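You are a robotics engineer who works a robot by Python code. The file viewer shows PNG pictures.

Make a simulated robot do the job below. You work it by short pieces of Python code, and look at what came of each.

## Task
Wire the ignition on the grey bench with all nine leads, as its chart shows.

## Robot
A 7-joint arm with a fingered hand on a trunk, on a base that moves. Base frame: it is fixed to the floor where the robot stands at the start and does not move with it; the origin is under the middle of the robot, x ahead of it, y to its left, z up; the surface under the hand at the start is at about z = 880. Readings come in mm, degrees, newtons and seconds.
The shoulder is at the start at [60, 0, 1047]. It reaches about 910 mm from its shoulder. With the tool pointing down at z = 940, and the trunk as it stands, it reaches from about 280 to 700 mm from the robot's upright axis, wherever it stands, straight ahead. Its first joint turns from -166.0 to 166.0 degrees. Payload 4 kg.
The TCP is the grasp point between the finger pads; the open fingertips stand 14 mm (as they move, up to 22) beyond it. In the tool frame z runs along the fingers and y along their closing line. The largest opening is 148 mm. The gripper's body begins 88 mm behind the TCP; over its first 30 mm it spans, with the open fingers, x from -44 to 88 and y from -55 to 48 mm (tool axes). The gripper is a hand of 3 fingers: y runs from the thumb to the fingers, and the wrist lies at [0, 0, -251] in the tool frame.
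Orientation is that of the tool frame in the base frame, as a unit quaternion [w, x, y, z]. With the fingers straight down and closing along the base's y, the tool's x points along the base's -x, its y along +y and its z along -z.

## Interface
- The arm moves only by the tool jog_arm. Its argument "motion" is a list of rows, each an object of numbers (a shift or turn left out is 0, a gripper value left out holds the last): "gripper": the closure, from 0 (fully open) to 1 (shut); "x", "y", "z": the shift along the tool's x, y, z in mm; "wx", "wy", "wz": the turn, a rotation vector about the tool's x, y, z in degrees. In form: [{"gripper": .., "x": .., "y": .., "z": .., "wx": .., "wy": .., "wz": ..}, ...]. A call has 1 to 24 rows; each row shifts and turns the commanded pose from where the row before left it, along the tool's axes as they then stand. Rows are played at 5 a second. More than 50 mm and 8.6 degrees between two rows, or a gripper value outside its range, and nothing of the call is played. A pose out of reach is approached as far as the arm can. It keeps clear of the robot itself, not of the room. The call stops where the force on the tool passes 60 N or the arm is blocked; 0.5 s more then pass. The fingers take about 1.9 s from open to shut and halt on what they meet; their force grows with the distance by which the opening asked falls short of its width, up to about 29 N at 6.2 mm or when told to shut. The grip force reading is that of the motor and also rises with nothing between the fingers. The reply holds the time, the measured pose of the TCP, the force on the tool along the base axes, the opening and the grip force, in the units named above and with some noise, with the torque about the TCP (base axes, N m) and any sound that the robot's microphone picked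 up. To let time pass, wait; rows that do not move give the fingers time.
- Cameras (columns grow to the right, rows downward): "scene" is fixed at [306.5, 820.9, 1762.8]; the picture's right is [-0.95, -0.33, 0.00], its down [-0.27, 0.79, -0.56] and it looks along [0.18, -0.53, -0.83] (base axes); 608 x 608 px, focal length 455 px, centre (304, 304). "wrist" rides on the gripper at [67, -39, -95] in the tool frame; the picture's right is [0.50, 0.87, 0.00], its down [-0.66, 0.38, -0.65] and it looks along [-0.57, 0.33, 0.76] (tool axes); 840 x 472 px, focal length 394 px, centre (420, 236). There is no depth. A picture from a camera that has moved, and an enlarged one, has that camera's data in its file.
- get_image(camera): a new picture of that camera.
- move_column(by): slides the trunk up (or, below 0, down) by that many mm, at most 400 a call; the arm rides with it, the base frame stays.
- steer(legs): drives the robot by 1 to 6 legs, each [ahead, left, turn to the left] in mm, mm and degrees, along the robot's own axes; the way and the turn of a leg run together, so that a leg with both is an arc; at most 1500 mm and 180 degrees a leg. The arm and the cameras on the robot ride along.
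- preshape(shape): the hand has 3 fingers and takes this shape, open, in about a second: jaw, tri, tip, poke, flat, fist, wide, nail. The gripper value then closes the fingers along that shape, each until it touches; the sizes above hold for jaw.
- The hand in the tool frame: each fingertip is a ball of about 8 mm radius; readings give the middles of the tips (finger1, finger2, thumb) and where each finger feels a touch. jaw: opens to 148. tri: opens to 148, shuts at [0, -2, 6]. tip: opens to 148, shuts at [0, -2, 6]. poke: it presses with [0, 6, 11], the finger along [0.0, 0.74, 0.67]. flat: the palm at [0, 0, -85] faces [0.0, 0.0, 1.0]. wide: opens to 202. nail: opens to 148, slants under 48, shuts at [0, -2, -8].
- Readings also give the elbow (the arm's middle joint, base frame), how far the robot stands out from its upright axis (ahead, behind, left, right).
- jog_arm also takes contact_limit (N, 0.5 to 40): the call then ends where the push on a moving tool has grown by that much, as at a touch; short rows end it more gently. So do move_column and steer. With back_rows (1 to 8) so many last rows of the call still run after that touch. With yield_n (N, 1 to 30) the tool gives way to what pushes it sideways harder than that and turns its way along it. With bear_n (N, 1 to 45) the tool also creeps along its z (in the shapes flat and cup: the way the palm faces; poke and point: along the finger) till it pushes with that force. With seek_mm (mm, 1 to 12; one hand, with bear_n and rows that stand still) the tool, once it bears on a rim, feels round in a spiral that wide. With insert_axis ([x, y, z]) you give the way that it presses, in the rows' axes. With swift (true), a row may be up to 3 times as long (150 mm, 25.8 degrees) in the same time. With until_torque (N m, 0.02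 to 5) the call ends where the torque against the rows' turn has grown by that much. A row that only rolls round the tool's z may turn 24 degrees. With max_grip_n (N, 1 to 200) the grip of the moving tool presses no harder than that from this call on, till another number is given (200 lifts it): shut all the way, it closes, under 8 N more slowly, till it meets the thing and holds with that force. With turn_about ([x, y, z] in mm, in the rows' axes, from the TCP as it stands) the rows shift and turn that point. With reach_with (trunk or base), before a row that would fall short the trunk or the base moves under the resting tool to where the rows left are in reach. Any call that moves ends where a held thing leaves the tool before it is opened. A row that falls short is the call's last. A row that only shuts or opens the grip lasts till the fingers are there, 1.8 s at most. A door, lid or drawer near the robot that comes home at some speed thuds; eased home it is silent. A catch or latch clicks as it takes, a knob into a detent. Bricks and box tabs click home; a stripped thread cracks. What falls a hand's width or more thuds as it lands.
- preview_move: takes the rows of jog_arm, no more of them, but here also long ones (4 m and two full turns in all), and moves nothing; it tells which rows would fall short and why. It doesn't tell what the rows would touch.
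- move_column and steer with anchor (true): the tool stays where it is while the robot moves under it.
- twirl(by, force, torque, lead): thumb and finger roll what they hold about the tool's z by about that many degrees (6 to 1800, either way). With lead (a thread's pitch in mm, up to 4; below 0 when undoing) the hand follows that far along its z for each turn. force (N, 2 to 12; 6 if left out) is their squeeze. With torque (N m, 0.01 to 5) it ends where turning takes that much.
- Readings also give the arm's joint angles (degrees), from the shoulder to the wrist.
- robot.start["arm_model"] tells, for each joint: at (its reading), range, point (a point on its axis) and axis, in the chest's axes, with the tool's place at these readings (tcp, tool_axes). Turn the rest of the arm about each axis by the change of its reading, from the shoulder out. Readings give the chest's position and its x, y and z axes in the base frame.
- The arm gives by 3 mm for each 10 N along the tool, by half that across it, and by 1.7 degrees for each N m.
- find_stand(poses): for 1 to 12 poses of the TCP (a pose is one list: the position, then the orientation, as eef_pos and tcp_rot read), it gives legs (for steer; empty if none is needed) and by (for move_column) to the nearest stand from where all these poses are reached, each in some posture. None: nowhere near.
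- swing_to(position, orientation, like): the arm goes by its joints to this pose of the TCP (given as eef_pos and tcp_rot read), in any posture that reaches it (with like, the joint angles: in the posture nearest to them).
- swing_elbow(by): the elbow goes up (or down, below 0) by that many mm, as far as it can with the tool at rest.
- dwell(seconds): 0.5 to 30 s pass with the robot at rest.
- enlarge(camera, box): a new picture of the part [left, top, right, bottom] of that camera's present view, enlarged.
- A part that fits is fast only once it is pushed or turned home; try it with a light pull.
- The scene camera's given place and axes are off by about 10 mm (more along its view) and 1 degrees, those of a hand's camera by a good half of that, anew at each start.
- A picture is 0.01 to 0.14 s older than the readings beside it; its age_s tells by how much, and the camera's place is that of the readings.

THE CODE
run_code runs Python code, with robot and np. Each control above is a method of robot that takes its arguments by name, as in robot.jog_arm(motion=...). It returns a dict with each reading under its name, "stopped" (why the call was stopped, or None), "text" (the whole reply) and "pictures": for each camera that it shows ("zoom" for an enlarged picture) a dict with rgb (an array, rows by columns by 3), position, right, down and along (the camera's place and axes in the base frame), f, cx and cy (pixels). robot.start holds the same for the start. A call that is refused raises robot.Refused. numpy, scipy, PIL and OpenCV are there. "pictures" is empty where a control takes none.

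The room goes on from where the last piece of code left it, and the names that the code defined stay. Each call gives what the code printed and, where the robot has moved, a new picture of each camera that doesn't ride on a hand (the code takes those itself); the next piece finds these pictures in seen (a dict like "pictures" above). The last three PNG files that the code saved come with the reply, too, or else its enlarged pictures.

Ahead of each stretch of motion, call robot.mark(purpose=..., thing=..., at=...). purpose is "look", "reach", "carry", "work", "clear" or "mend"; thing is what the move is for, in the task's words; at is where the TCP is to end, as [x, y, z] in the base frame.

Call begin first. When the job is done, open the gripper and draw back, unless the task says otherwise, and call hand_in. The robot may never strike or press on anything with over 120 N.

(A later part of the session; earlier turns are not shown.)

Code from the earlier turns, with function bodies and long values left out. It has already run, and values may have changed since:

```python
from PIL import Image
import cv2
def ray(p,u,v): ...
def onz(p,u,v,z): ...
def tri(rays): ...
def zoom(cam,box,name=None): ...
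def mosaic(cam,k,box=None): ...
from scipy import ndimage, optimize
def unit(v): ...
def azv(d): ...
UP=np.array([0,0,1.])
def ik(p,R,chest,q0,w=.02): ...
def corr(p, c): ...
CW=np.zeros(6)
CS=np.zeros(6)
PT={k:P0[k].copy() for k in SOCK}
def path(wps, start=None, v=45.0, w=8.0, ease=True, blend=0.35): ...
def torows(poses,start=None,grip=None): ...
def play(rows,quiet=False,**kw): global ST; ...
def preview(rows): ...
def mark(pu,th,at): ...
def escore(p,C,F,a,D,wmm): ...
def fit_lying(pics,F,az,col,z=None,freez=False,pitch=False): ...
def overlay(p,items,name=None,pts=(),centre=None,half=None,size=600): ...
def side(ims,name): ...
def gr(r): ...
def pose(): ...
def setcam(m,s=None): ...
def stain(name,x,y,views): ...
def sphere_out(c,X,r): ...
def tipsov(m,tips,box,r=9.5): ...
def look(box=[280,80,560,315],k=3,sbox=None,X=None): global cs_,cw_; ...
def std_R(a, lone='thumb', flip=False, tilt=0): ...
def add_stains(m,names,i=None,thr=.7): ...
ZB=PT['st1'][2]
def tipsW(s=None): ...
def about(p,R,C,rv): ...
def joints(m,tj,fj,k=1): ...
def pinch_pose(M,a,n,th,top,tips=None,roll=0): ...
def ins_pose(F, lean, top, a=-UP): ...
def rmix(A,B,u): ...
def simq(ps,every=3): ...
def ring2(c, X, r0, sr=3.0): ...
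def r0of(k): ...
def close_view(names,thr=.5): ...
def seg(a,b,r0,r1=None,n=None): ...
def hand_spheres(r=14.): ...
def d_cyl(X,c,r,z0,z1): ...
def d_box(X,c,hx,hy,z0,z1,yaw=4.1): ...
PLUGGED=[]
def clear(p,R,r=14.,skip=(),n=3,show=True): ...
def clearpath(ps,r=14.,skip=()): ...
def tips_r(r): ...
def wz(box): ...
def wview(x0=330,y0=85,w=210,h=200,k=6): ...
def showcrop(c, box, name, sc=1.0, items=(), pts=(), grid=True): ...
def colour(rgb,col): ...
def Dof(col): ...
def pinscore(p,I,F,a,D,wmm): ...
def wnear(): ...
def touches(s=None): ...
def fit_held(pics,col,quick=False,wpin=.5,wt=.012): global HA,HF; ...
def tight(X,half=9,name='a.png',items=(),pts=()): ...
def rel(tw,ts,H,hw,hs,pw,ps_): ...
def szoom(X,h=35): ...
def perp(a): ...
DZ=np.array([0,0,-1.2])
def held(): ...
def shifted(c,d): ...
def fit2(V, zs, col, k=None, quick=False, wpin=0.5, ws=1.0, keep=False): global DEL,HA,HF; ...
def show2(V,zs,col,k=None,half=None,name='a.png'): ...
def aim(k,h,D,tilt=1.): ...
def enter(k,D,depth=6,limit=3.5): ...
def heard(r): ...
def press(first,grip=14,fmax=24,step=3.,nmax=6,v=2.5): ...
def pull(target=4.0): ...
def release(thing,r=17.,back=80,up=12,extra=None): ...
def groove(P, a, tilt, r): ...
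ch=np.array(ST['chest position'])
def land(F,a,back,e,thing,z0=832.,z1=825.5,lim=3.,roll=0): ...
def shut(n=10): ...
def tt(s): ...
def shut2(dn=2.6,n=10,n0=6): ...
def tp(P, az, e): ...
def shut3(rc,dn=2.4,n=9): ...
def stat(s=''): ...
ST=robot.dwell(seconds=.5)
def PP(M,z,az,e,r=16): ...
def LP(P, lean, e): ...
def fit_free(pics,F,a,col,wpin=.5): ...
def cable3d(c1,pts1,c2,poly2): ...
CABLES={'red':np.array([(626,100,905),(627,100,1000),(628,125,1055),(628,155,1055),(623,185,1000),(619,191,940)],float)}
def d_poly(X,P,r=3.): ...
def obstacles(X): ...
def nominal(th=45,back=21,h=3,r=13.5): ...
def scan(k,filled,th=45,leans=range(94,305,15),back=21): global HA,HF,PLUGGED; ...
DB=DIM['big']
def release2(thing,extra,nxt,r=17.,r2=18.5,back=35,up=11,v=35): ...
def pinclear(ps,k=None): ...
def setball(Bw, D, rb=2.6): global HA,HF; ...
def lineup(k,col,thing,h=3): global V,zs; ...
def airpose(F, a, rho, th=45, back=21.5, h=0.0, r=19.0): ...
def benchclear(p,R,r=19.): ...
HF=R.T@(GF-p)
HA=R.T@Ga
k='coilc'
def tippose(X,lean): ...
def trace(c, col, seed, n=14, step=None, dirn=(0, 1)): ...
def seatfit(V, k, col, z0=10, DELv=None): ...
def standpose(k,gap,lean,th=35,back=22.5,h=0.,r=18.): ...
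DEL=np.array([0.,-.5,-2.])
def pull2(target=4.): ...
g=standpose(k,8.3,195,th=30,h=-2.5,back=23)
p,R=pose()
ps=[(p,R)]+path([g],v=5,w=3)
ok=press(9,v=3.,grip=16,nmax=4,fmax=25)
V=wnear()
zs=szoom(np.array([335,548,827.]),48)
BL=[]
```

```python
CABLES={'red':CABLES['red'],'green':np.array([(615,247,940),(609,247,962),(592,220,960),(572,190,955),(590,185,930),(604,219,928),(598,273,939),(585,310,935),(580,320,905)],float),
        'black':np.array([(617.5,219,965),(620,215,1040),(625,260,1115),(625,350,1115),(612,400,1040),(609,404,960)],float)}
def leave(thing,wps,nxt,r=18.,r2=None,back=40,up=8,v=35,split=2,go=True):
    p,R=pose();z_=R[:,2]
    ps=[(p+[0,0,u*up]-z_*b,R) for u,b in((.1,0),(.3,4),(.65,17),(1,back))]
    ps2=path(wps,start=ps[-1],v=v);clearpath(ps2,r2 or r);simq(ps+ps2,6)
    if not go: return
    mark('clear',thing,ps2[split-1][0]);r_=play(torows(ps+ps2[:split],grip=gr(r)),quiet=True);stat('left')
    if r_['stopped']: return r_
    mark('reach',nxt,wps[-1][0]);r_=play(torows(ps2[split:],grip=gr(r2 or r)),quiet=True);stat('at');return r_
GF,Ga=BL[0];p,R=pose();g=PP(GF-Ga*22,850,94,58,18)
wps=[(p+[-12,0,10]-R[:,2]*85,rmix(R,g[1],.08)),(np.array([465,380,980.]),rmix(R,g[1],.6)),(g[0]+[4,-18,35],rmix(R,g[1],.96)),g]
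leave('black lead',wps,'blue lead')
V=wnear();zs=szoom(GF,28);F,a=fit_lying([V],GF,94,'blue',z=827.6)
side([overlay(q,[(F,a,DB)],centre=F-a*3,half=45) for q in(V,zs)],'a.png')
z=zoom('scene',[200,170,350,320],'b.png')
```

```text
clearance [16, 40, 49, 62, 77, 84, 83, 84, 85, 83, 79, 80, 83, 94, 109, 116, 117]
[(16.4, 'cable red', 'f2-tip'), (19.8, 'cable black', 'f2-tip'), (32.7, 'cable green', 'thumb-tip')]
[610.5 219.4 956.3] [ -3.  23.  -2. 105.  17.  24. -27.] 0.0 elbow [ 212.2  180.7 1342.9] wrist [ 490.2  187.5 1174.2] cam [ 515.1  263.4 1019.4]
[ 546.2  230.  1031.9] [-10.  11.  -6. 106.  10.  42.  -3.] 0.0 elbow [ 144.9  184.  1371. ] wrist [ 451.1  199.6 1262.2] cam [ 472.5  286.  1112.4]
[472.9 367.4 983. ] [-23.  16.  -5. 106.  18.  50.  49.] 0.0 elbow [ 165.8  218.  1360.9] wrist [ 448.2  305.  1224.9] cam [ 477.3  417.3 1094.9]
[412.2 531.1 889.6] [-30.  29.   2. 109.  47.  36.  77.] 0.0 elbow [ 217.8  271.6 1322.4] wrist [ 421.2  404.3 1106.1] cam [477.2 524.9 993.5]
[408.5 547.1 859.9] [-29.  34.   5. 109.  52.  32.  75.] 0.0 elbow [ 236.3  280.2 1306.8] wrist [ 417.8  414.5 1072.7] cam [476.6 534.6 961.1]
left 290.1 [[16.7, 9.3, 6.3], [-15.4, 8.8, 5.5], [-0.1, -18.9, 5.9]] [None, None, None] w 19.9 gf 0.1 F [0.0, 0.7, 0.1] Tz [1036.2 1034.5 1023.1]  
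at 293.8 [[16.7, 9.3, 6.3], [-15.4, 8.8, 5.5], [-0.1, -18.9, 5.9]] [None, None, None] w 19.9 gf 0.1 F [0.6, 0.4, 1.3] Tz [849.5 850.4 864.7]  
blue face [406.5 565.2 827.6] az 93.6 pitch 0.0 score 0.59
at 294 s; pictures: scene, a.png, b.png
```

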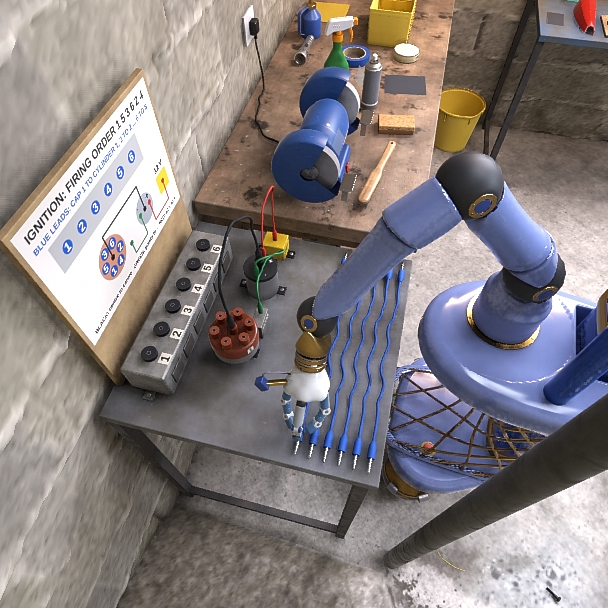

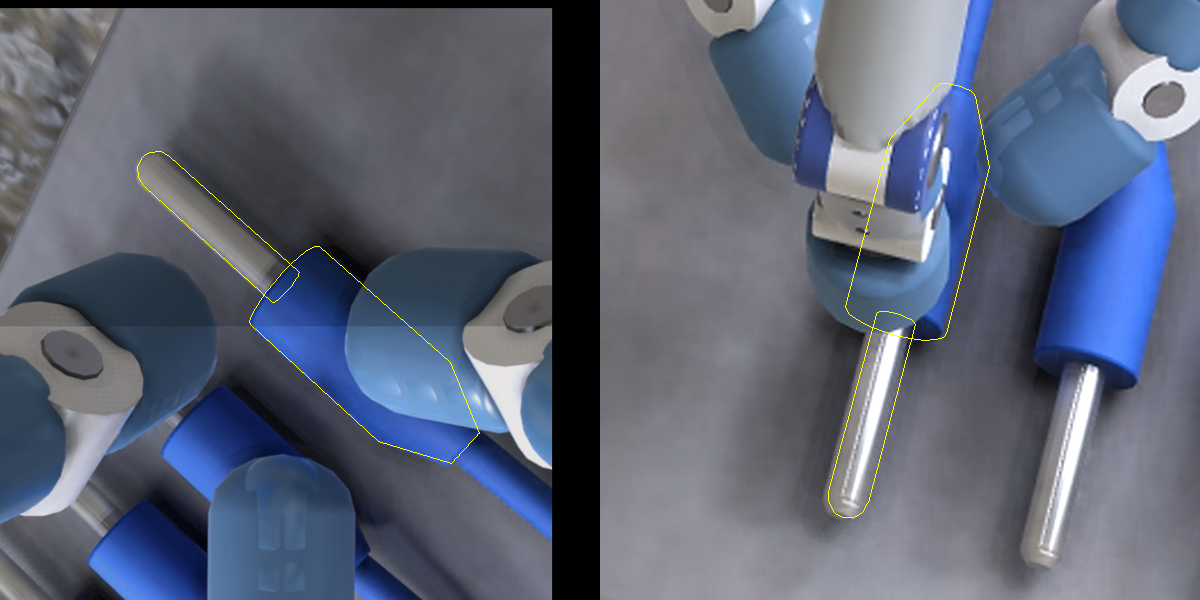

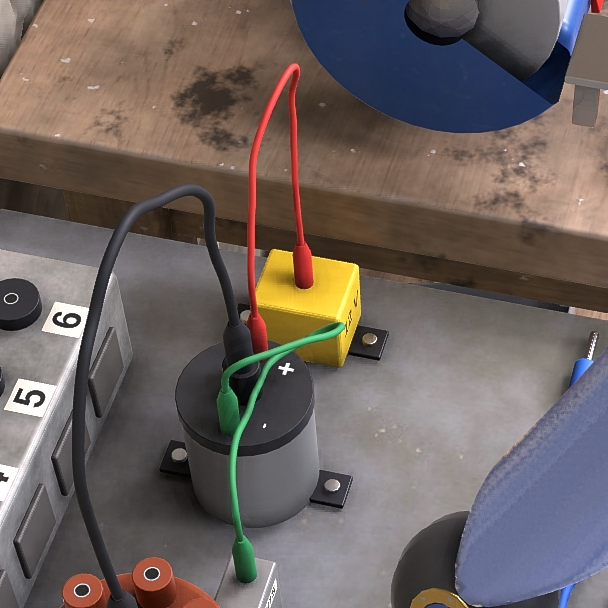

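```python
def sweep(GF,Ga,d=19,daz=-9,r=18):
    az=np.degrees(np.arctan2(Ga[1],Ga[0]));ex=azv(az-90);M=GF-Ga*22.5+ex*.5
    wps=[PP(M,833.6,az,58,r),PP(M+ex*d*.55,833,az+daz*.4,56,r),PP(M+ex*(d+1.2),832.5,az+daz*.85,48,r),PP(M+ex*d,833,az+daz,45,r)]
    ps=path(wps,v=5,w=5);mark('reach','blue lead',ps[-1][0]);r_=play(torows(ps),quiet=True,contact_limit=5);stat('swept')
    V=wnear();T=tipsW();Mp=(T[0]+T[1])/2;zs=szoom(Mp,28)
    F,a=fit_free([V,zs],np.r_[(Mp+azv(az+daz)*22.5)[:2],827.5],azv(az+daz),'blue',wpin=1.)
    side([overlay(q,[(F,a,DB)],centre=F-a*3,half=50) for q in(V,zs)],'a.png');print('pinch behind face',round((F-Mp)@a,1),'lateral',round(np.cross(a,Mp-F)[2],1));return F,a
GF=np.array([406.8,565.,827.5]);Ga=azv(93.8)
F,a=sweep(GF,Ga)
```

```text
swept 296.2 [[16.7, 9.3, 6.3], [-15.4, 8.8, 5.5], [-0.1, -18.9, 5.9]] [None, None, None] w 19.8 gf 0.0 F [-0.1, 0.7, 0.2] Tz [832.6 833.4 852.7]  
blue face [428.7 566.1 828.2] az 87.1 pitch 1.4 score 1.63 tip [430.2 596.1 829. ]
pinch behind face 21.8 lateral -1.8
at 296 s; pictures: scene, a.png
```

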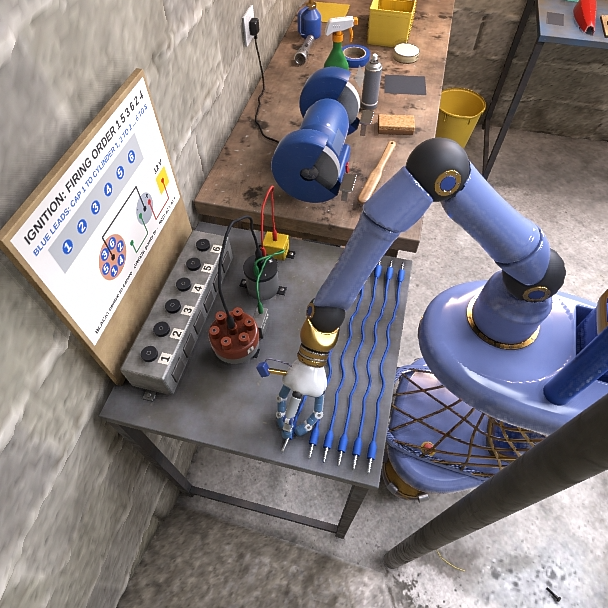

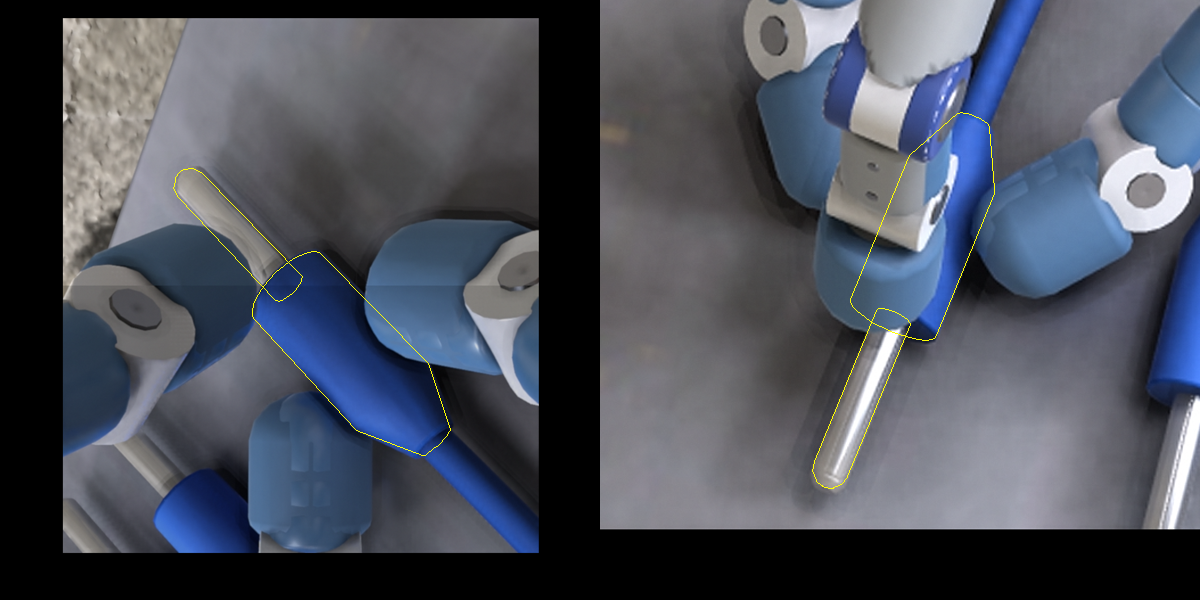

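```python
def pick(F,a,thing='blue lead',e=44,back=22,dn=2.6):
    global HF,HA,DEL,V
    GF=np.r_[F[:2],827.5];Ga=azv(np.degrees(np.arctan2(a[1],a[0])))
    land(GF,Ga,back,e,thing,z0=min(832.,tipsW()[:2,2].mean()-.7));shut3(13.6,dn=dn,n=9)
    p,R=pose();DEL=DZ.copy();HF=R.T@(GF+[0,0,1]-p);HA=R.T@Ga
    V=wnear();fit_held([V],'blue',quick=True,wpin=1.5,wt=.002)
pick(F,a)
k='cap3';D=DB;p,R=pose()
for lean in(154,160,167,174):
    g=ins_pose(PT[k],lean,'thumb');print(lean,end=' ');clear(*g,13.,skip=('t'+k,'cable black'),n=3)
hov=ins_pose(PT[k]+[0,0,D['Lp']+12],165,'thumb')
wps=[(p+[8,2,60],rmix(R,hov[1],.08)),(np.array([520,525,990.]),rmix(R,hov[1],.55)),(hov[0]+[-22,50,20],rmix(R,hov[1],.95)),hov]
ps=path(wps,v=28,w=7.5);clearpath(ps,13.);pinclear(ps);simq(ps,4);rows=torows(ps);print(len(rows));t=preview(rows);show2(V,None,'blue')
```

```text
landed stopped in row 10: the force on the tool changed by as much as was asked; the commanded pose now lies on the row's line, as far along as the tool got tips [[441.7, 543.5, 830.1], [411.1, 546.0, 829.4], [427.2, 563.5, 849.0]] F [1.2, -0.1, 2.7] touch [[14.4, 14.2, 11.9], [-13.6, 14.0, 14.5], None]
shut 300.4 [[13.7, 6.3, 5.9], [-14.2, 6.1, 5.1], [-0.6, -13.4, 6.0]] [[8.6, 6.9, 9.1], [-9.3, 6.9, 9.8], None] w 10.6 gf 0.1 F [0.9, -1.0, 4.6] Tz [828.9 829.5 843. ]  
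held: change [0.8, -1.3, -0.0, -2.3, 1.1] score [1.65] theta 42.8 grip behind face 20.7 off [2.1, -0.4, -0.4] contacts [7.7, 11.7] | tip [429.  596.  827.7] tilt xy [0.5, 57.3]
154 [(-0.8, 'plug capc', 'f2-mid'), (2.0, 'tcap5', 'thumb-tip'), (15.8, 'tcapc', 'thumb-tip')]
160 [(2.2, 'tcap5', 'thumb-tip'), (2.3, 'plug capc', 'f2-mid'), (12.4, 'tcap1', 'thumb-mid')]
167 [(2.6, 'tcap5', 'thumb-tip'), (6.1, 'plug capc', 'f2-mid'), (7.4, 'tcap1', 'thumb-mid')]
174 [(3.2, 'tcap5', 'thumb-tip'), (4.8, 'tcap1', 'thumb-mid'), (7.2, 'plug capc', 'thumb-tip')]
clearance [84, 99, 97, 94, 95, 98, 106, 109, 102, 95, 89, 84, 70, 55, 40, 23, 0, -9, -2]
[(-8.9, 'cable black', 'f2-mid'), (26.8, 'plug capc', 'thumb-tip'), (45.7, 'tcap3', 'thumb-tip')]
pin clearance [183, 181, 176, 166, 155, 145, 136, 128, 120, 112, 102, 89, 73, 56, 44, 33, 22, 12, 9]
[428.4 546.2 850.9] [-11.  39.  21. 114.  79.  26.  44.] 0.0 elbow [ 279.6  229.1 1287. ] wrist [ 418.9  369.1 1028.6] cam [492.1 504.5 947.1]
[462.  540.4 927.1] [-31.  29.   1. 101.  39.  36.  78.] 0.0 elbow [ 213.5  273.2 1324.2] wrist [ 443.5  417.1 1144.9] cam [ 508.3  540.7 1040.6]
[510.7 526.7 977.3] [-45.  31. -12.  85.  11.  48.  85.] 0.0 elbow [ 195.9  309.1 1318.7] wrist [ 456.   475.9 1216.9] cam [ 521.1  575.2 1089.4]
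[567.8 499.4 999. ] [-52.  35. -19.  78.  -9.  50.  79.] 0.0 elbow [ 193.8  337.6 1303.5] wrist [ 457.8  510.3 1224.3] cam [ 534.9  580.5 1084.8]
[622.5 449.7 996.4] [-55.  37. -27.  83. -25.  39.  74.] 0.0 elbow [ 191.8  350.2 1296.1] wrist [ 463.   491.8 1185.6] cam [ 556.6  540.  1046.8]
[632.8 426.3 987. ] [-55.  37. -28.  87. -28.  34.  74.] 0.0 elbow [ 194.1  347.7 1296.5] wrist [ 468.1  470.4 1171.2] cam [ 563.7  516.5 1033.1]
19
preview: every row is in reach
fingertips at the last pose, as now bent (base frame): [[646.0, 438.0, 985.0], [638.0, 411.0, 984.0], [629.0, 429.0, 972.0]]
at 300 s; pictures: scene, a.png
```

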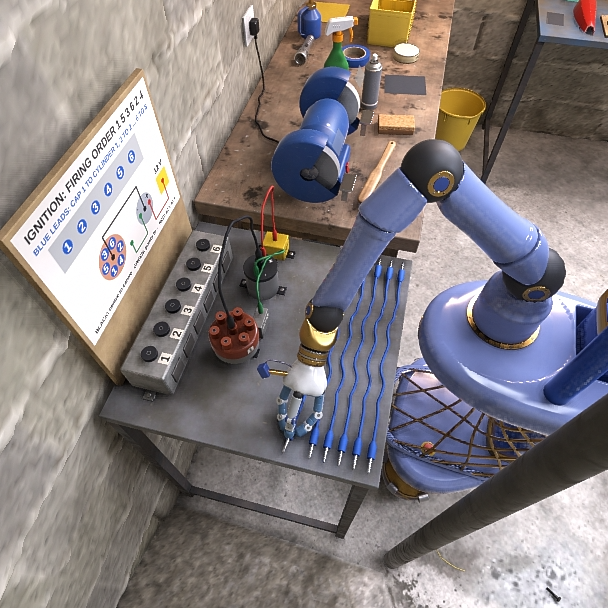

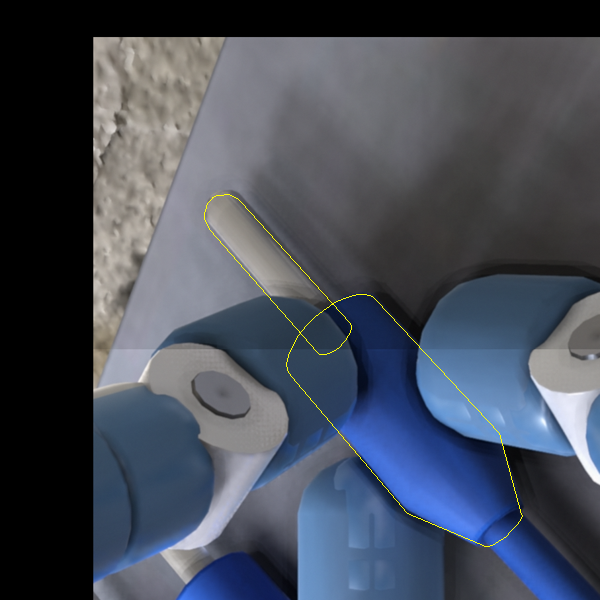

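```python
p,R=pose();rows=torows([(p+[0,0,1.6],R)])+[dict(gripper=gr(12.)),dict(),dict()]
mark('reach','blue lead',p+[0,0,1.6]);r=play(rows,quiet=True,max_grip_n=9);stat('shut')
```

```text
shut 301.7 [[13.6, 5.9, 5.9], [-12.4, 4.9, 6.4], [-0.4, -8.7, 4.3]] [[7.0, 5.1, 6.6], [-7.5, 5.0, 6.2], [1.0, -4.5, 7.3]] w 9.8 gf 8.8 F [0.4, -0.1, -0.1] Tz [829.6 829.9 841.2]
at 302 s; pictures: scene
```

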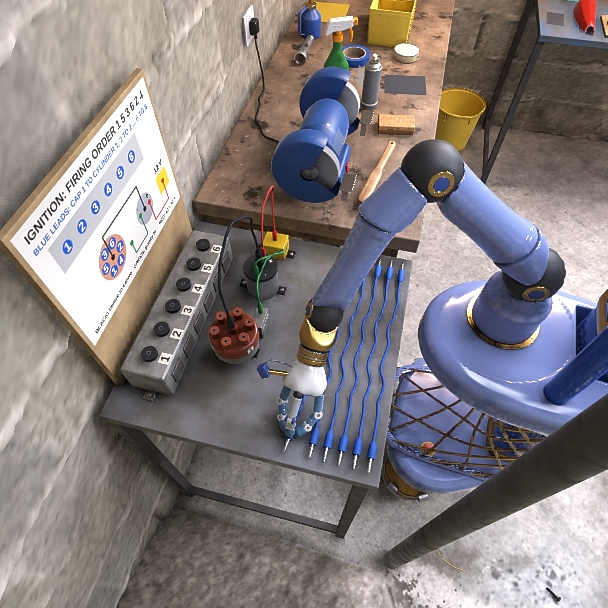

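```python
p,R=pose();mark('mend','blue lead',p+[0,0,2.8])
r=play(torows([(p+[0,0,2.8],R)],grip=gr(18))+[dict()],quiet=True);stat('open')
r=play([dict(gripper=gr(13.6)),dict(),dict()],quiet=True,max_grip_n=9);stat('shut')
```

```text
open 302.6 [[15.8, 6.9, 6.2], [-17.0, 6.7, 6.3], [0.1, -12.6, 3.7]] [None, None, None] w 18.5 gf 0.1 F [-0.3, -0.3, 0.5] Tz [831.8 831.8 847.6]  
shut 303.9 [[13.0, 4.4, 4.9], [-12.5, 5.0, 4.1], [0.3, -7.6, 2.3]] [[6.8, 4.9, 4.7], [-8.1, 5.7, 4.4], [-0.8, -3.3, 6.2]] w 15.4 gf 8.6 F [-0.7, -0.4, -0.9] Tz [834.5 834.5 844.9]
at 304 s; pictures: scene
```

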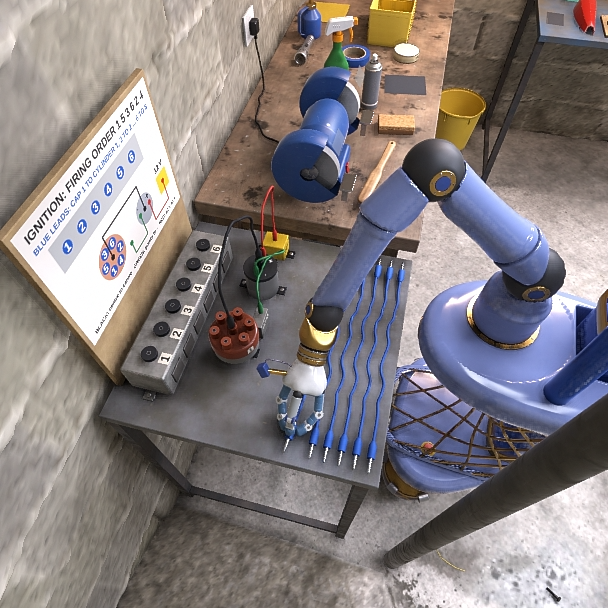

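```python
p,R=pose();T=tipsW();Mp=(T[0]+T[1])/2;Fg=np.array([428.7,566.1,831.]);HF=R.T@(Fg-p);HA=R.T@azv(87);DEL=DZ.copy()
V=wnear();zs=szoom(held()[0],28);fit2(V,zs,'blue',quick=True,wpin=1.5);show2(V,zs,'blue',name='b.png')
def carry_to(k,lean,via,thing='blue lead',h=12,v=28,go=True,skip=()):
    # via: function of (p,R,hov) giving the waypoints before the hover pose
    global V,zs
    p,R=pose();hov=ins_pose(PT[k]+[0,0,DB['Lp']+h]-DEL,lean,'thumb');ps=path(via(p,R,hov)+[hov],v=v,w=7.5)
    clearpath(ps,13.,skip=skip);pinclear(ps);simq(ps,5);rows=torows(ps);t=preview(rows)
    if not go or 'every row' not in t: return
    mark('carry',thing,hov[0]);play(rows,quiet=True);stat('hover')
    V=wnear();zs=szoom(held()[0]-[0,0,10],25);fit2(V,zs,'blue',k,quick=True,wpin=1.5);show2(V,zs,'blue',k)
T=np.array(ST['fingertips']);Mt=(T[0]+T[1])/2;off=np.linalg.norm(np.cross(Mt-HF,HA));print('off',off)
if off<5.5:
    carry_to('cap3',168,lambda p,R,hov:[(p+[8,2,60],rmix(R,hov[1],.08)),(np.array([520,525,990.]),rmix(R,hov[1],.55)),(hov[0]+[-22,50,20],rmix(R,hov[1],.95))])
```

```text
fit: change [0.4, -0.0, -0.0, 2.8, 1.3, -0.0] scores [0.7099999785423279, 0.9900000095367432] [2.11] theta 42.5 grip 20.5 off [0.5, 2.5, 2.4] DEL [ 0.  -0.  -1.2] | tip [433.1 595.8 828.7] tilt [5.8, 57.0]
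off 3.49830302548541
clearance [85, 99, 98, 95, 96, 100, 106, 111, 104, 97, 92, 87, 78, 63, 49, 37, 22, -1, -9, -7]
[(-8.9, 'cable black', 'f2-mid'), (24.7, 'plug capc', 'thumb-tip'), (47.0, 'tcap5', 'thumb-tip')]
pin clearance [182, 180, 175, 166, 155, 146, 137, 129, 122, 115, 107, 96, 84, 69, 54, 43, 34, 23, 13, 10]
[429.  546.1 854.4] [-11.  38.  21. 114.  78.  27.  45.] 0.0 elbow [ 277.6  229.4 1288.9] wrist [ 419.9  369.  1032. ] cam [492.8 504.7 950.6]
[471.5 538.  939.1] [-34.  29.  -2.  97.  32.  40.  78.] 0.0 elbow [ 211.1  279.4 1323.4] wrist [ 452.4  428.5 1164.1] cam [ 510.6  550.8 1054.6]
[529.5 518.9 989.2] [-46.  32. -12.  80.   3.  52.  78.] 0.0 elbow [ 199.   316.8 1313. ] wrist [ 460.3  491.4 1228.9] cam [ 518.3  583.4 1092.9]
[ 597.1  482.9 1006.1] [-53.  35. -20.  79. -21.  45.  67.] 0.0 elbow [ 192.7  341.1 1302. ] wrist [ 455.5  510.1 1211.5] cam [ 531.4  567.6 1065.6]
[630.7 426.6 988.5] [-52.  35. -25.  89. -30.  32.  65.] 0.0 elbow [ 194.5  336.6 1303.9] wrist [ 464.8  461.8 1173.6] cam [ 549.6  509.2 1029. ]
preview: every row is in reach
fingertips at the last pose, as now bent (base frame): [[639.0, 439.0, 986.0], [635.0, 414.0, 988.0], [626.0, 428.0, 981.0]]
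hover 307.2 [[11.4, 7.3, 5.8], [-11.9, 7.7, 5.2], [0.0, -14.3, 5.5]] [None, None, None] w 11.3 gf 0.0 F [-0.8, 0.3, -0.3] Tz [995.2 991.  986.2] stopped in row 15: the held thing left the tool; the commanded pose is now the measured one 
cap3 ring 0.15 [-3.9 -1.4  0. ]
fit: change [0.9, 3.8, -8.5, 5.7, 19.0, -0.2] scores [0.14000000059604645, 0.3199999928474426] [1.53] theta 25.2 grip 13.2 off [1.8, 3.4, 3.0] DEL [-0.1  0.1 -1. ] | tip [-69.   93.1  25.8] tilt [5.8, 19.5]
at 309 s; pictures: scene, b.png, a.png
```

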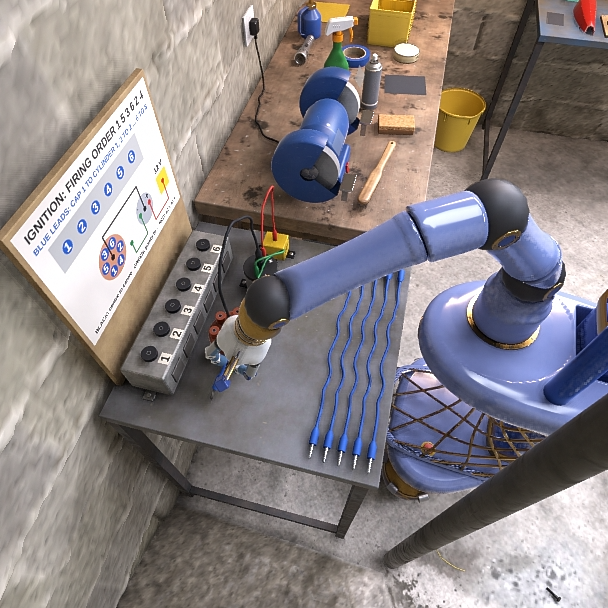

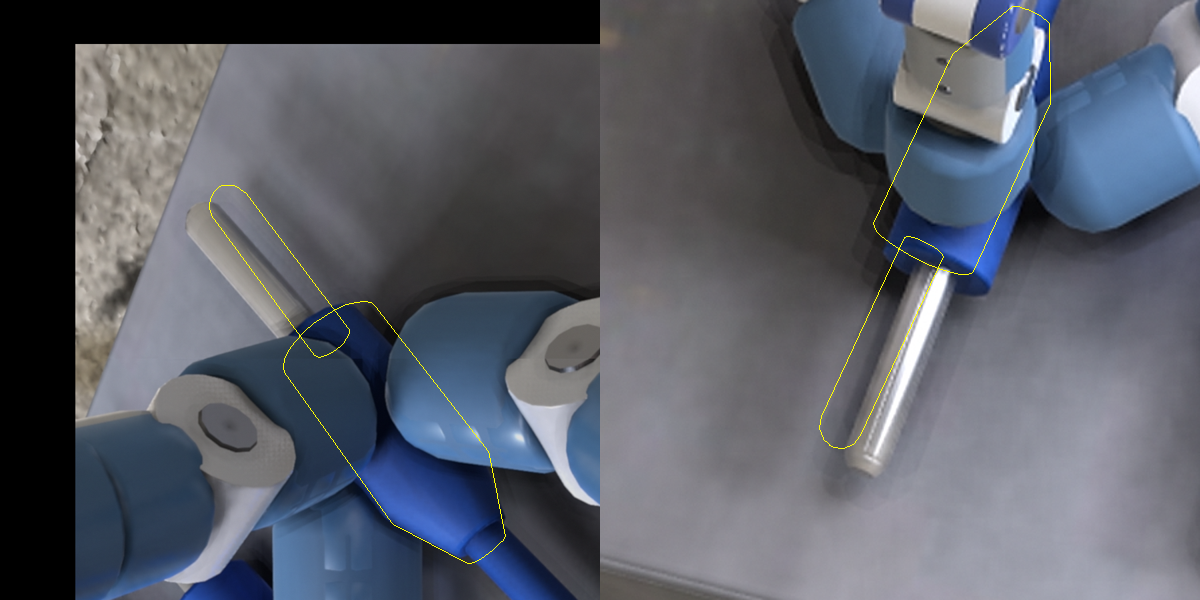

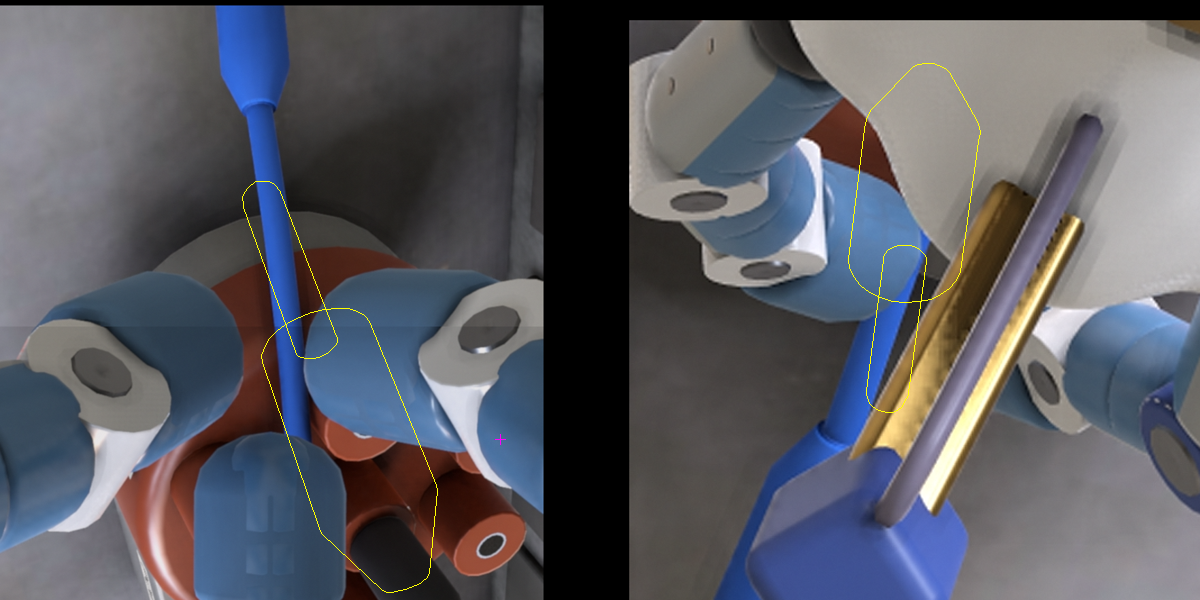

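```python
print(pose()[0],ST['joint angles'])
W=corr(setcam(mosaic('wrist',2)),CW);Image.fromarray(W['rgb']).resize((1260,708)).save('b.png')
z=corr(zoom('scene',[170,230,370,430],'a.png'),CS)
```

```text
[554.9 508.5 995.9] [-47.8, 33.8, -13.1, 77.5, -7.7, 51.5, 74.3]
at 309 s; pictures: b.png, a.png
```

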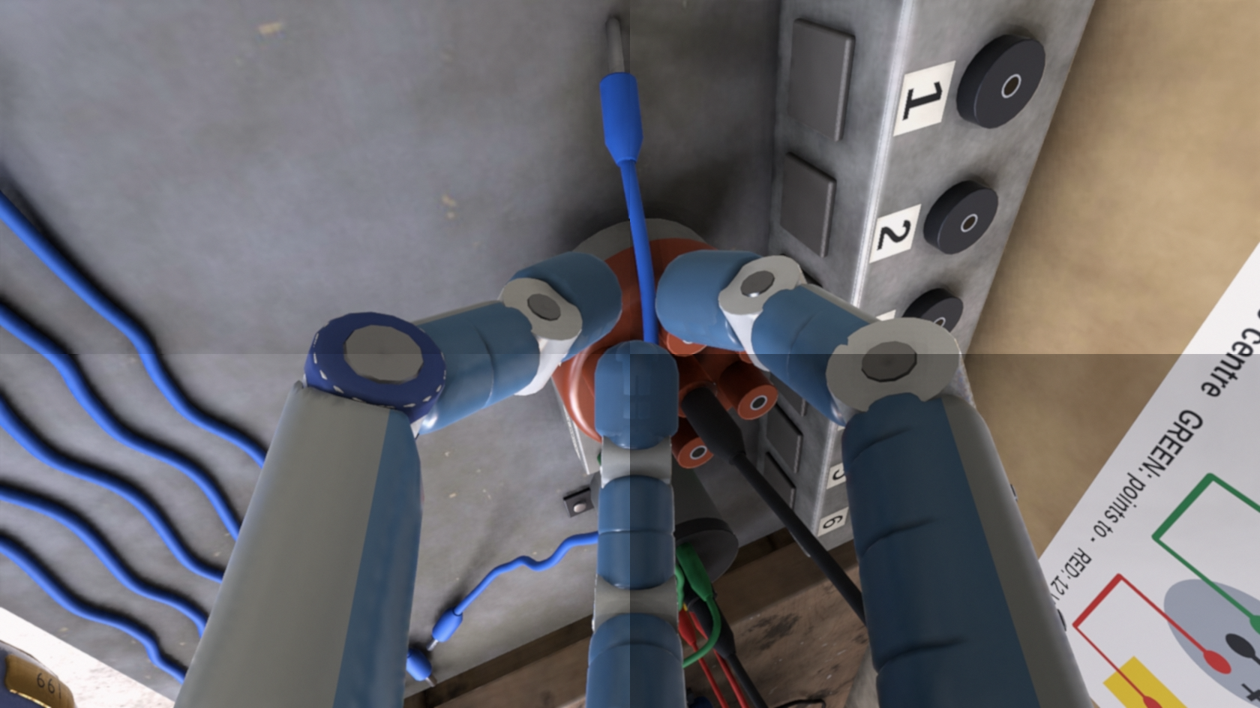

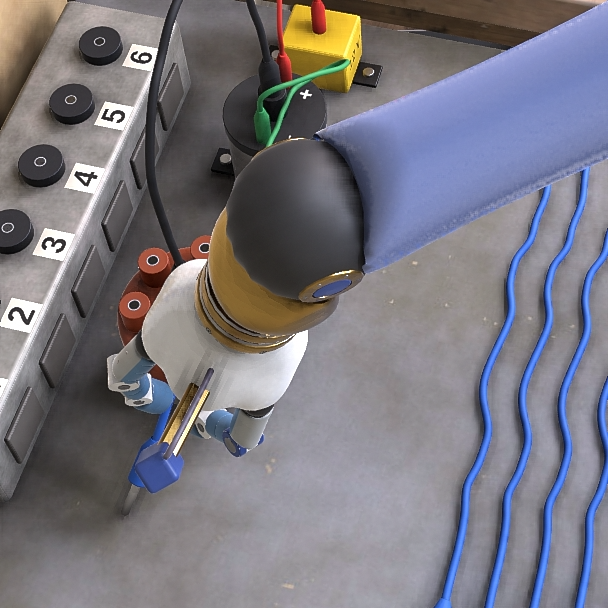

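```python
s=1680/1260
tip,e=tri([ray(W,616*s,19*s),ray(z,124,514)]);print('tip',tip,e)
re_,e=tri([ray(W,628*s,162*s),ray(z,152,442)]);print('rear',re_,e)
a=unit(tip-re_);F=tip-a*30;print(F,np.degrees(np.arctan2(a[1],a[0])),np.degrees(np.arcsin(a[2])),np.linalg.norm(tip-re_))
zw=wz([340,0,500,130]);zs=szoom(F,20)
F,a=fit_free([zw,zs],F,a,'blue',wpin=1.);side([overlay(q,[(F,a,DB)],centre=F-a*3,half=45) for q in(zw,zs)],'a.png')
GF,Ga=F.copy(),a.copy()
for rho in(-40,-20,0,20):
    g=airpose(GF,Ga,rho,th=42);q,er=ik(*g,ch,np.array(ST['joint angles']));print(rho,'wrist',g[0]-251*g[1][:,2],benchclear(*g),q.round(),round(er,1));clear(*g,19)
```

```text
tip [616.9 537.3 825.2] [0.5589269874119391, 0.5589269874118719]
rear [596.2 504.3 891.1] [1.5670249060730859, 1.5670249060727786]
[608.8 524.4 851. ] 57.91178206888086 -59.46112288860355 76.5907121821077
blue face [614.7 517.3 829. ] az 65.7 pitch -55.5 score 0.95 tip [621.7 532.8 804.3]
-40 wrist [ 508.2  561.  1076.6] (13.2, 'thumb-tip') [-54.  59. -27.  62.  -0.  50. 124.] 0.0
[(31.7, 'cap', 'f2-tip'), (47.3, 'tcap5', 'f1-mid'), (51.7, 'capstem', 'f2-tip')]
-20 wrist [ 567.8  562.3 1094.2] (15.3, 'thumb-tip') [-42.  69. -19.  36.   3.  74. 134.] 0.0
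[(28.8, 'cap', 'f1-mid'), (40.2, 'tcap5', 'f1-mid'), (44.1, 'block', 'cam')]
0 wrist [ 627.3  545.2 1100.3] (16.0, 'thumb-tip') [-34.  79. -12.  13.   8.  92. 146.] 20.2
[(17.2, 'cap', 'f1-mid'), (23.5, 'block', 'cam'), (30.8, 'tcy1', 'cam')]
20 wrist [ 679.5  511.9 1094.2] (15.3, 'thumb-tip') [-29.  80. -11.  13.  18.  95. 158.] 41.7
[(3.0, 'tcy1', 'cam'), (4.1, 'cap', 'f1-mid'), (5.9, 'block', 'cam')]
at 309 s; pictures: a.png
```

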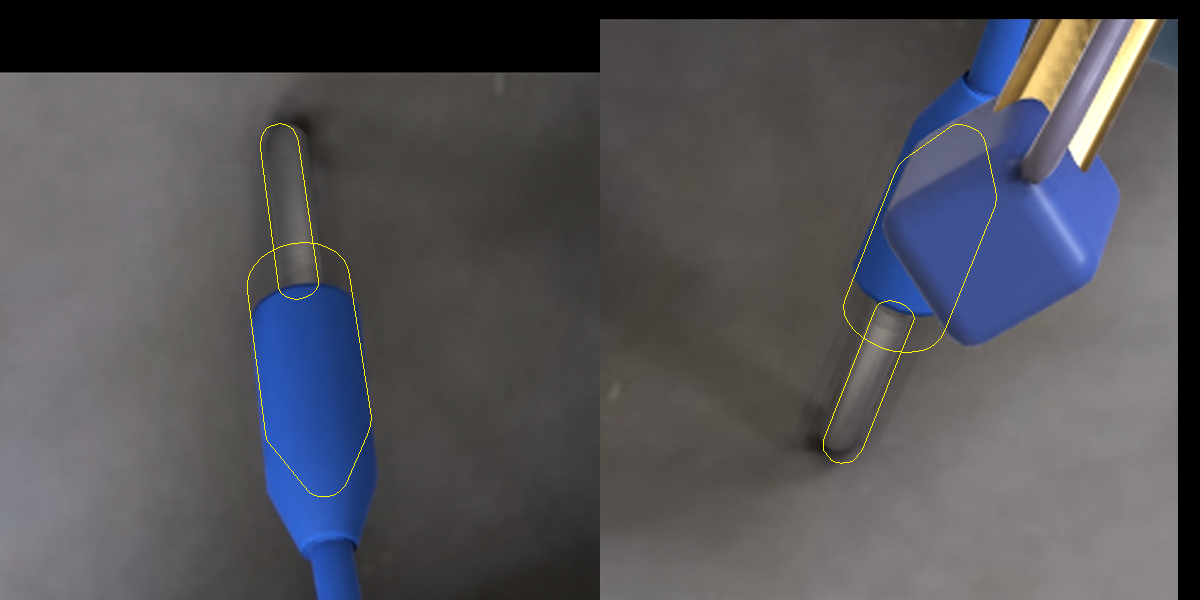

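```python
def fit_prop(pics,tip,az,pitch,col,wts=None,zb=823.3,wpin=1.):
    # plug that rests on the bench with its pin's end; zb: height of the centre of that rounded end
    D=Dof(col);Cs=[colour(q['rgb'],col) for q in pics];Is=[cv2.GaussianBlur(q['rgb'],(0,0),1.).astype(np.float32) for q in pics];wts=wts or[(1,1)]*len(pics)
    def get(x):
        a=azv(x[2])*np.cos(np.radians(x[3]))+UP*np.sin(np.radians(x[3]));return np.array([x[0],x[1],zb])-a*(D['Lp']-2.8),a
    res=[]
    for dp in(-12,0,12):
        x=np.array([tip[0],tip[1],az,pitch+dp],float)
        for w in(3,1.5,.7,.7):
            s=optimize.minimize(lambda x:-sum(wb*escore(q,C,*get(x),D,w)*2+wp*wpin*pinscore(q,I,*get(x),D,min(w,1.8)) for q,C,I,(wb,wp) in zip(pics,Cs,Is,wts)),x,method='Nelder-Mead',options=dict(initial_simplex=np.r_[[x],x+np.diag([.6,.6,2,2])*w],xatol=.03,fatol=1e-4,maxfev=300));x=s.x
        res.append((s.fun,x))
    f,x=min(res,key=lambda t:t[0]);F,a=get(x);print(col,'face',F,'az',round(x[2],1),'pitch',round(x[3],1),'scores',[round(float(-t[0]),2) for t in res]);return F,a
t0=onz(W,616*s,24*s,823.3);print(t0,onz(z,126,510,823.3))
F,a=fit_prop([zw,zs],t0,62,-45,'blue',wts=[(1,1),(.2,.6)]);side([overlay(q,[(F,a,DB)],centre=F-a*3,half=45) for q in(zw,zs)],'a.png')
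GF,Ga=F.copy(),a.copy()
for rho in(-45,-30,-15,0):
    g=airpose(GF,Ga,rho,th=42);q,er=ik(*g,ch,np.array(ST['joint angles']));print(rho,'wrist',g[0]-251*g[1][:,2],benchclear(*g),q.round(),round(er,1));clear(*g,19)
```

```text
[618.  534.8 823.3] [616.8 533.7 823.3]
blue face [610.5 516.7 841.6] az 75.5 pitch -42.3 scores [2.58, 2.56, 2.55]
-45 wrist [ 471.1  483.4 1074. ] (20.5, 'f2-tip') [-53.  47. -24.  88.   9.  19. 104.] 0.0
[(19.1, 'cap', 'f2-mid'), (29.9, 'tcap5', 'f1-prox'), (37.0, 'tcap1', 'f2-prox')]
-30 wrist [ 511.8  492.7 1095.1] (23.0, 'f2-tip') [-47.  50. -20.  76.  10.  37. 112.] 0.0
[(21.6, 'cap', 'f1-mid'), (26.9, 'tcap5', 'f1-prox'), (40.0, 'tcap3', 'f1-mid')]
-15 wrist [ 556.7  493.5 1108.3] (25.9, 'f2-tip') [-41.  55. -16.  62.  13.  53. 119.] 0.0
[(15.1, 'cap', 'f1-mid'), (24.3, 'tcap5', 'f1-prox'), (31.5, 'tcap3', 'f1-mid')]
0 wrist [ 602.5  485.9 1112.8] (29.1, 'f1-tip') [-34.  63. -12.  44.  15.  70. 129.] 0.0
[(8.8, 'cap', 'f1-mid'), (23.0, 'tcap5', 'f1-prox'), (23.1, 'tcap3', 'f1-mid')]
at 309 s; pictures: a.png
```

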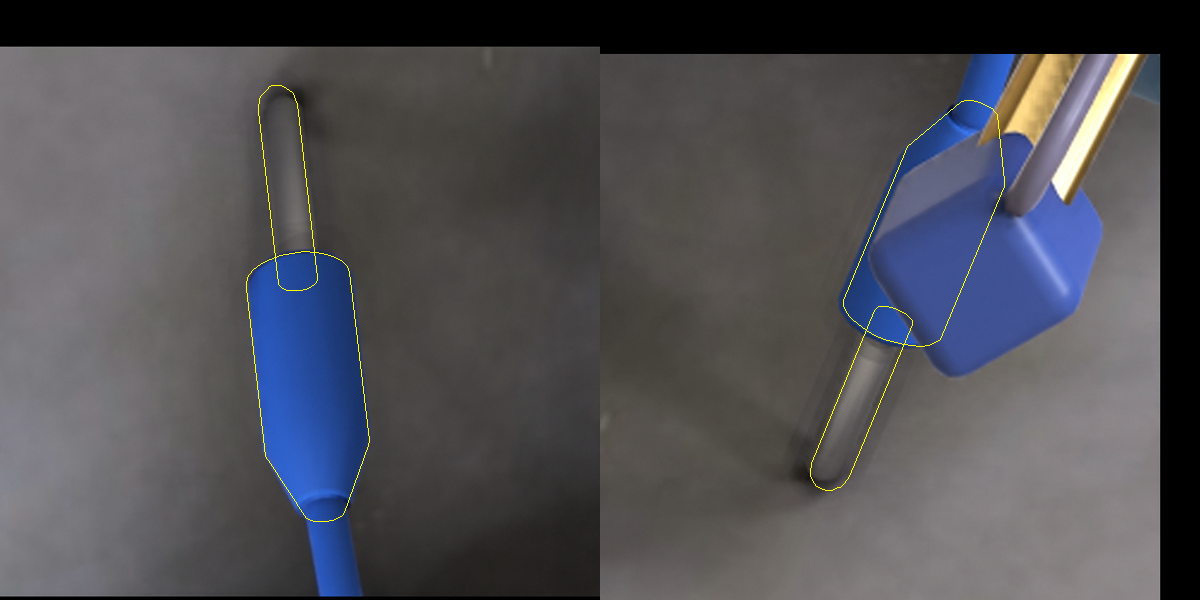

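```python
g=airpose(GF,Ga,-35,th=41,h=22);p,R=pose()
ps=path([(g[0]+[-12,6,45],rmix(R,g[1],.85)),g],v=24,w=7);clearpath(ps,19);simq(ps,4)
mark('mend','blue lead',g[0]);r=play(torows(ps,grip=gr(19)),quiet=True);stat()
V=wnear();zs=szoom(GF,28)
F,a=fit_prop([V,zs],GF+Ga*27,75.5,-42.3,'blue')
side([overlay(q,[(F,a,DB)],centre=F-a*3,half=45) for q in(V,zs)],'a.png')
```

```text
clearance [76, 67, 60, 57, 52, 49, 47, 44, 42, 39]
[(39.2, 'cap', 'f1-mid'), (41.2, 'tcap5', 'f1-mid'), (53.8, 'tcap1', 'f2-mid')]
[557.  510.3 989.9] [-48.  34. -14.  78.  -7.  50.  77.] 0.0 elbow [ 201.8  329.  1304.4] wrist [ 461.2  507.1 1221.9] cam [ 527.4  586.2 1081.5]
[573.4 524.4 942.1] [-49.  40. -18.  78.   0.  42.  98.] 0.0 elbow [ 214.1  348.6 1283.2] wrist [ 474.8  508.4 1172.4] cam [ 571.2  584.6 1048.9]
[591.3 525.8 881.3] [-49.  46. -20.  80.   7.  33. 111.] 0.0 elbow [ 231.5  365.8 1255.2] wrist [ 487.9  502.2 1108.8] cam [603.5 567.5 996. ]
[593.  524.9 875. ] [-49.  47. -20.  80.   7.  32. 112.] 0.0 elbow [ 233.6  367.  1252.2] wrist [ 489.3  501.  1102.3] cam [605.8 565.5 990. ]
 311.0 [[16.5, 9.4, 6.3], [-17.2, 10.1, 5.5], [0.7, -18.8, 6.0]] [None, None, None] w 22.8 gf 0.0 F [0.5, -0.2, -0.3] Tz [875.9 862.5 870. ]  
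blue face [610.6 516.5 843.1] az 74.6 pitch -46.7 scores [2.21, 2.17, 2.19]
at 311 s; pictures: scene, a.png
```

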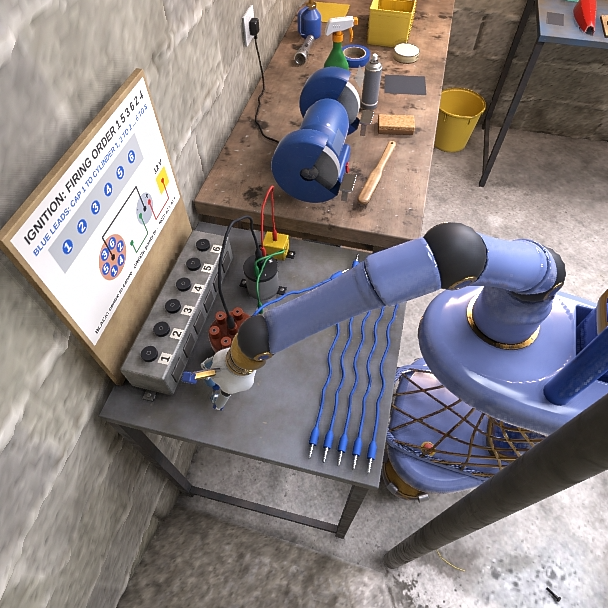

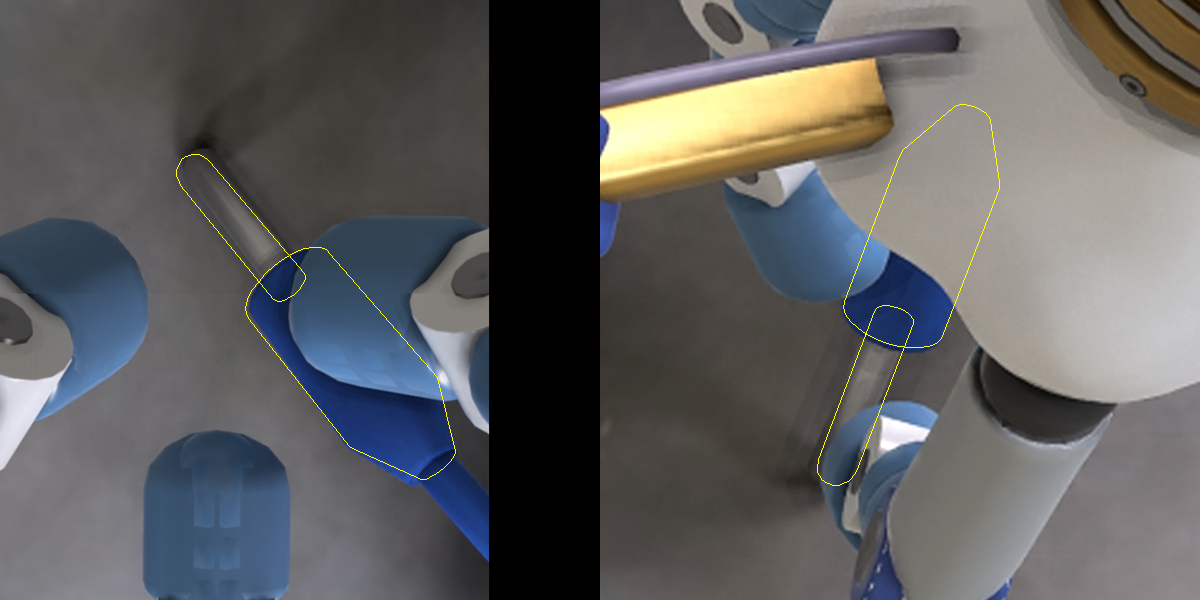

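```python
def vec(az,pitch): return azv(az)*np.cos(np.radians(pitch))+UP*np.sin(np.radians(pitch))
def fith(pics,col,wpin=1.5,starts=(-8,0,8),hs=(0,3)):
    # plug in the hand: several starts, finger contacts as a prior
    global HF,HA
    D=Dof(col);p,R=pose();Cs=[colour(q['rgb'],col) for q in pics];Is=[cv2.GaussianBlur(q['rgb'],(0,0),1.).astype(np.float32) for q in pics]
    T=np.array(ST['fingertips']);M=(T[0]+T[1])/2;ex=unit(T[0]-T[1]);e1=unit(ex-HA*(ex@HA));e2=np.cross(HA,e1);L0=(HF-M)@HA;a0=HA.copy()
    def get(x):
        a=unit(a0+np.radians(x[3])*e1+np.radians(x[4])*e2);C=M+x[0]*e1+x[1]*e2;return C+a*(L0+x[2]),a,C
    def cost(x,w):
        F,a,C=get(x);Fw,aw=p+R@F,R@a
        return -sum(escore(q,Cc,Fw+(DEL if i else 0),aw,D,max(w,.8*i))*2+wpin*pinscore(q,I,Fw+(DEL if i else 0),aw,D,min(max(w,.8*i),1.8)) for i,(q,Cc,I) in enumerate(zip(pics,Cs,Is)))+.02*x[0]**2
    res=[]
    for t in starts:
        for h in hs:
            x=np.array([0,h,0,0,t],float)
            for w in(2.,1.,.5):
                s=optimize.minimize(cost,x,args=(w,),method='Nelder-Mead',options=dict(initial_simplex=np.r_[[x],x+np.diag([.4,.7,.7,2,3])*w],xatol=.08,fatol=5e-4,maxfev=200));x=s.x
            res.append((s.fun,x))
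    f,x=min(res,key=lambda t:t[0]);HF,HA,C=get(x)
    print('held: h',round(x[1],1),'side',round(x[0],1),'theta',round(np.degrees(np.arccos(HA[2])),1),'yaw',round(np.degrees(HA[0]),1),'grip',round(L0+x[2],1),'scores',[round(float(-t[0]),2) for t in res]);return x[1]
GF=np.array([610.5,516.6,842.5]);Ga=vec(75,-45)
g=airpose(GF,Ga,-35,th=41,h=-1,back=22.5)
mark('mend','blue lead',g[0]);r=play(torows(path([g],v=6,w=4)),quiet=True);stat()
r=play([dict(gripper=gr(13.6)),dict(),dict()],quiet=True,max_grip_n=9);stat('shut')
p,R=pose();DEL=DZ.copy();HF=R.T@(GF-p);HA=R.T@Ga
V=wnear();fith([V],'blue');show2(V,None,'blue')
```

```text
312.5 [[16.5, 9.4, 6.3], [-17.2, 10.1, 5.5], [0.7, -18.8, 6.0]] [None, None, None] w 22.8 gf 0.1 F [0.2, -0.1, -0.6] Tz [865.3 852.3 858.3]  
shut 313.9 [[11.5, 5.6, 5.0], [-14.0, 6.9, 5.5], [0.1, -11.8, 4.3]] [[6.8, 5.7, 5.2], [-8.5, 5.2, 3.6], [-0.1, -6.8, 7.4]] w 16.0 gf 8.6 F [-0.2, 0.8, 0.3] Tz [864.7 853.9 860.2]  
held: h -1.8 side 0.7 theta 40.3 yaw 3.2 grip 21.1 scores [1.41, 1.42, 1.2, 1.4, 1.17, 1.35]
at 314 s; pictures: scene, a.png
```

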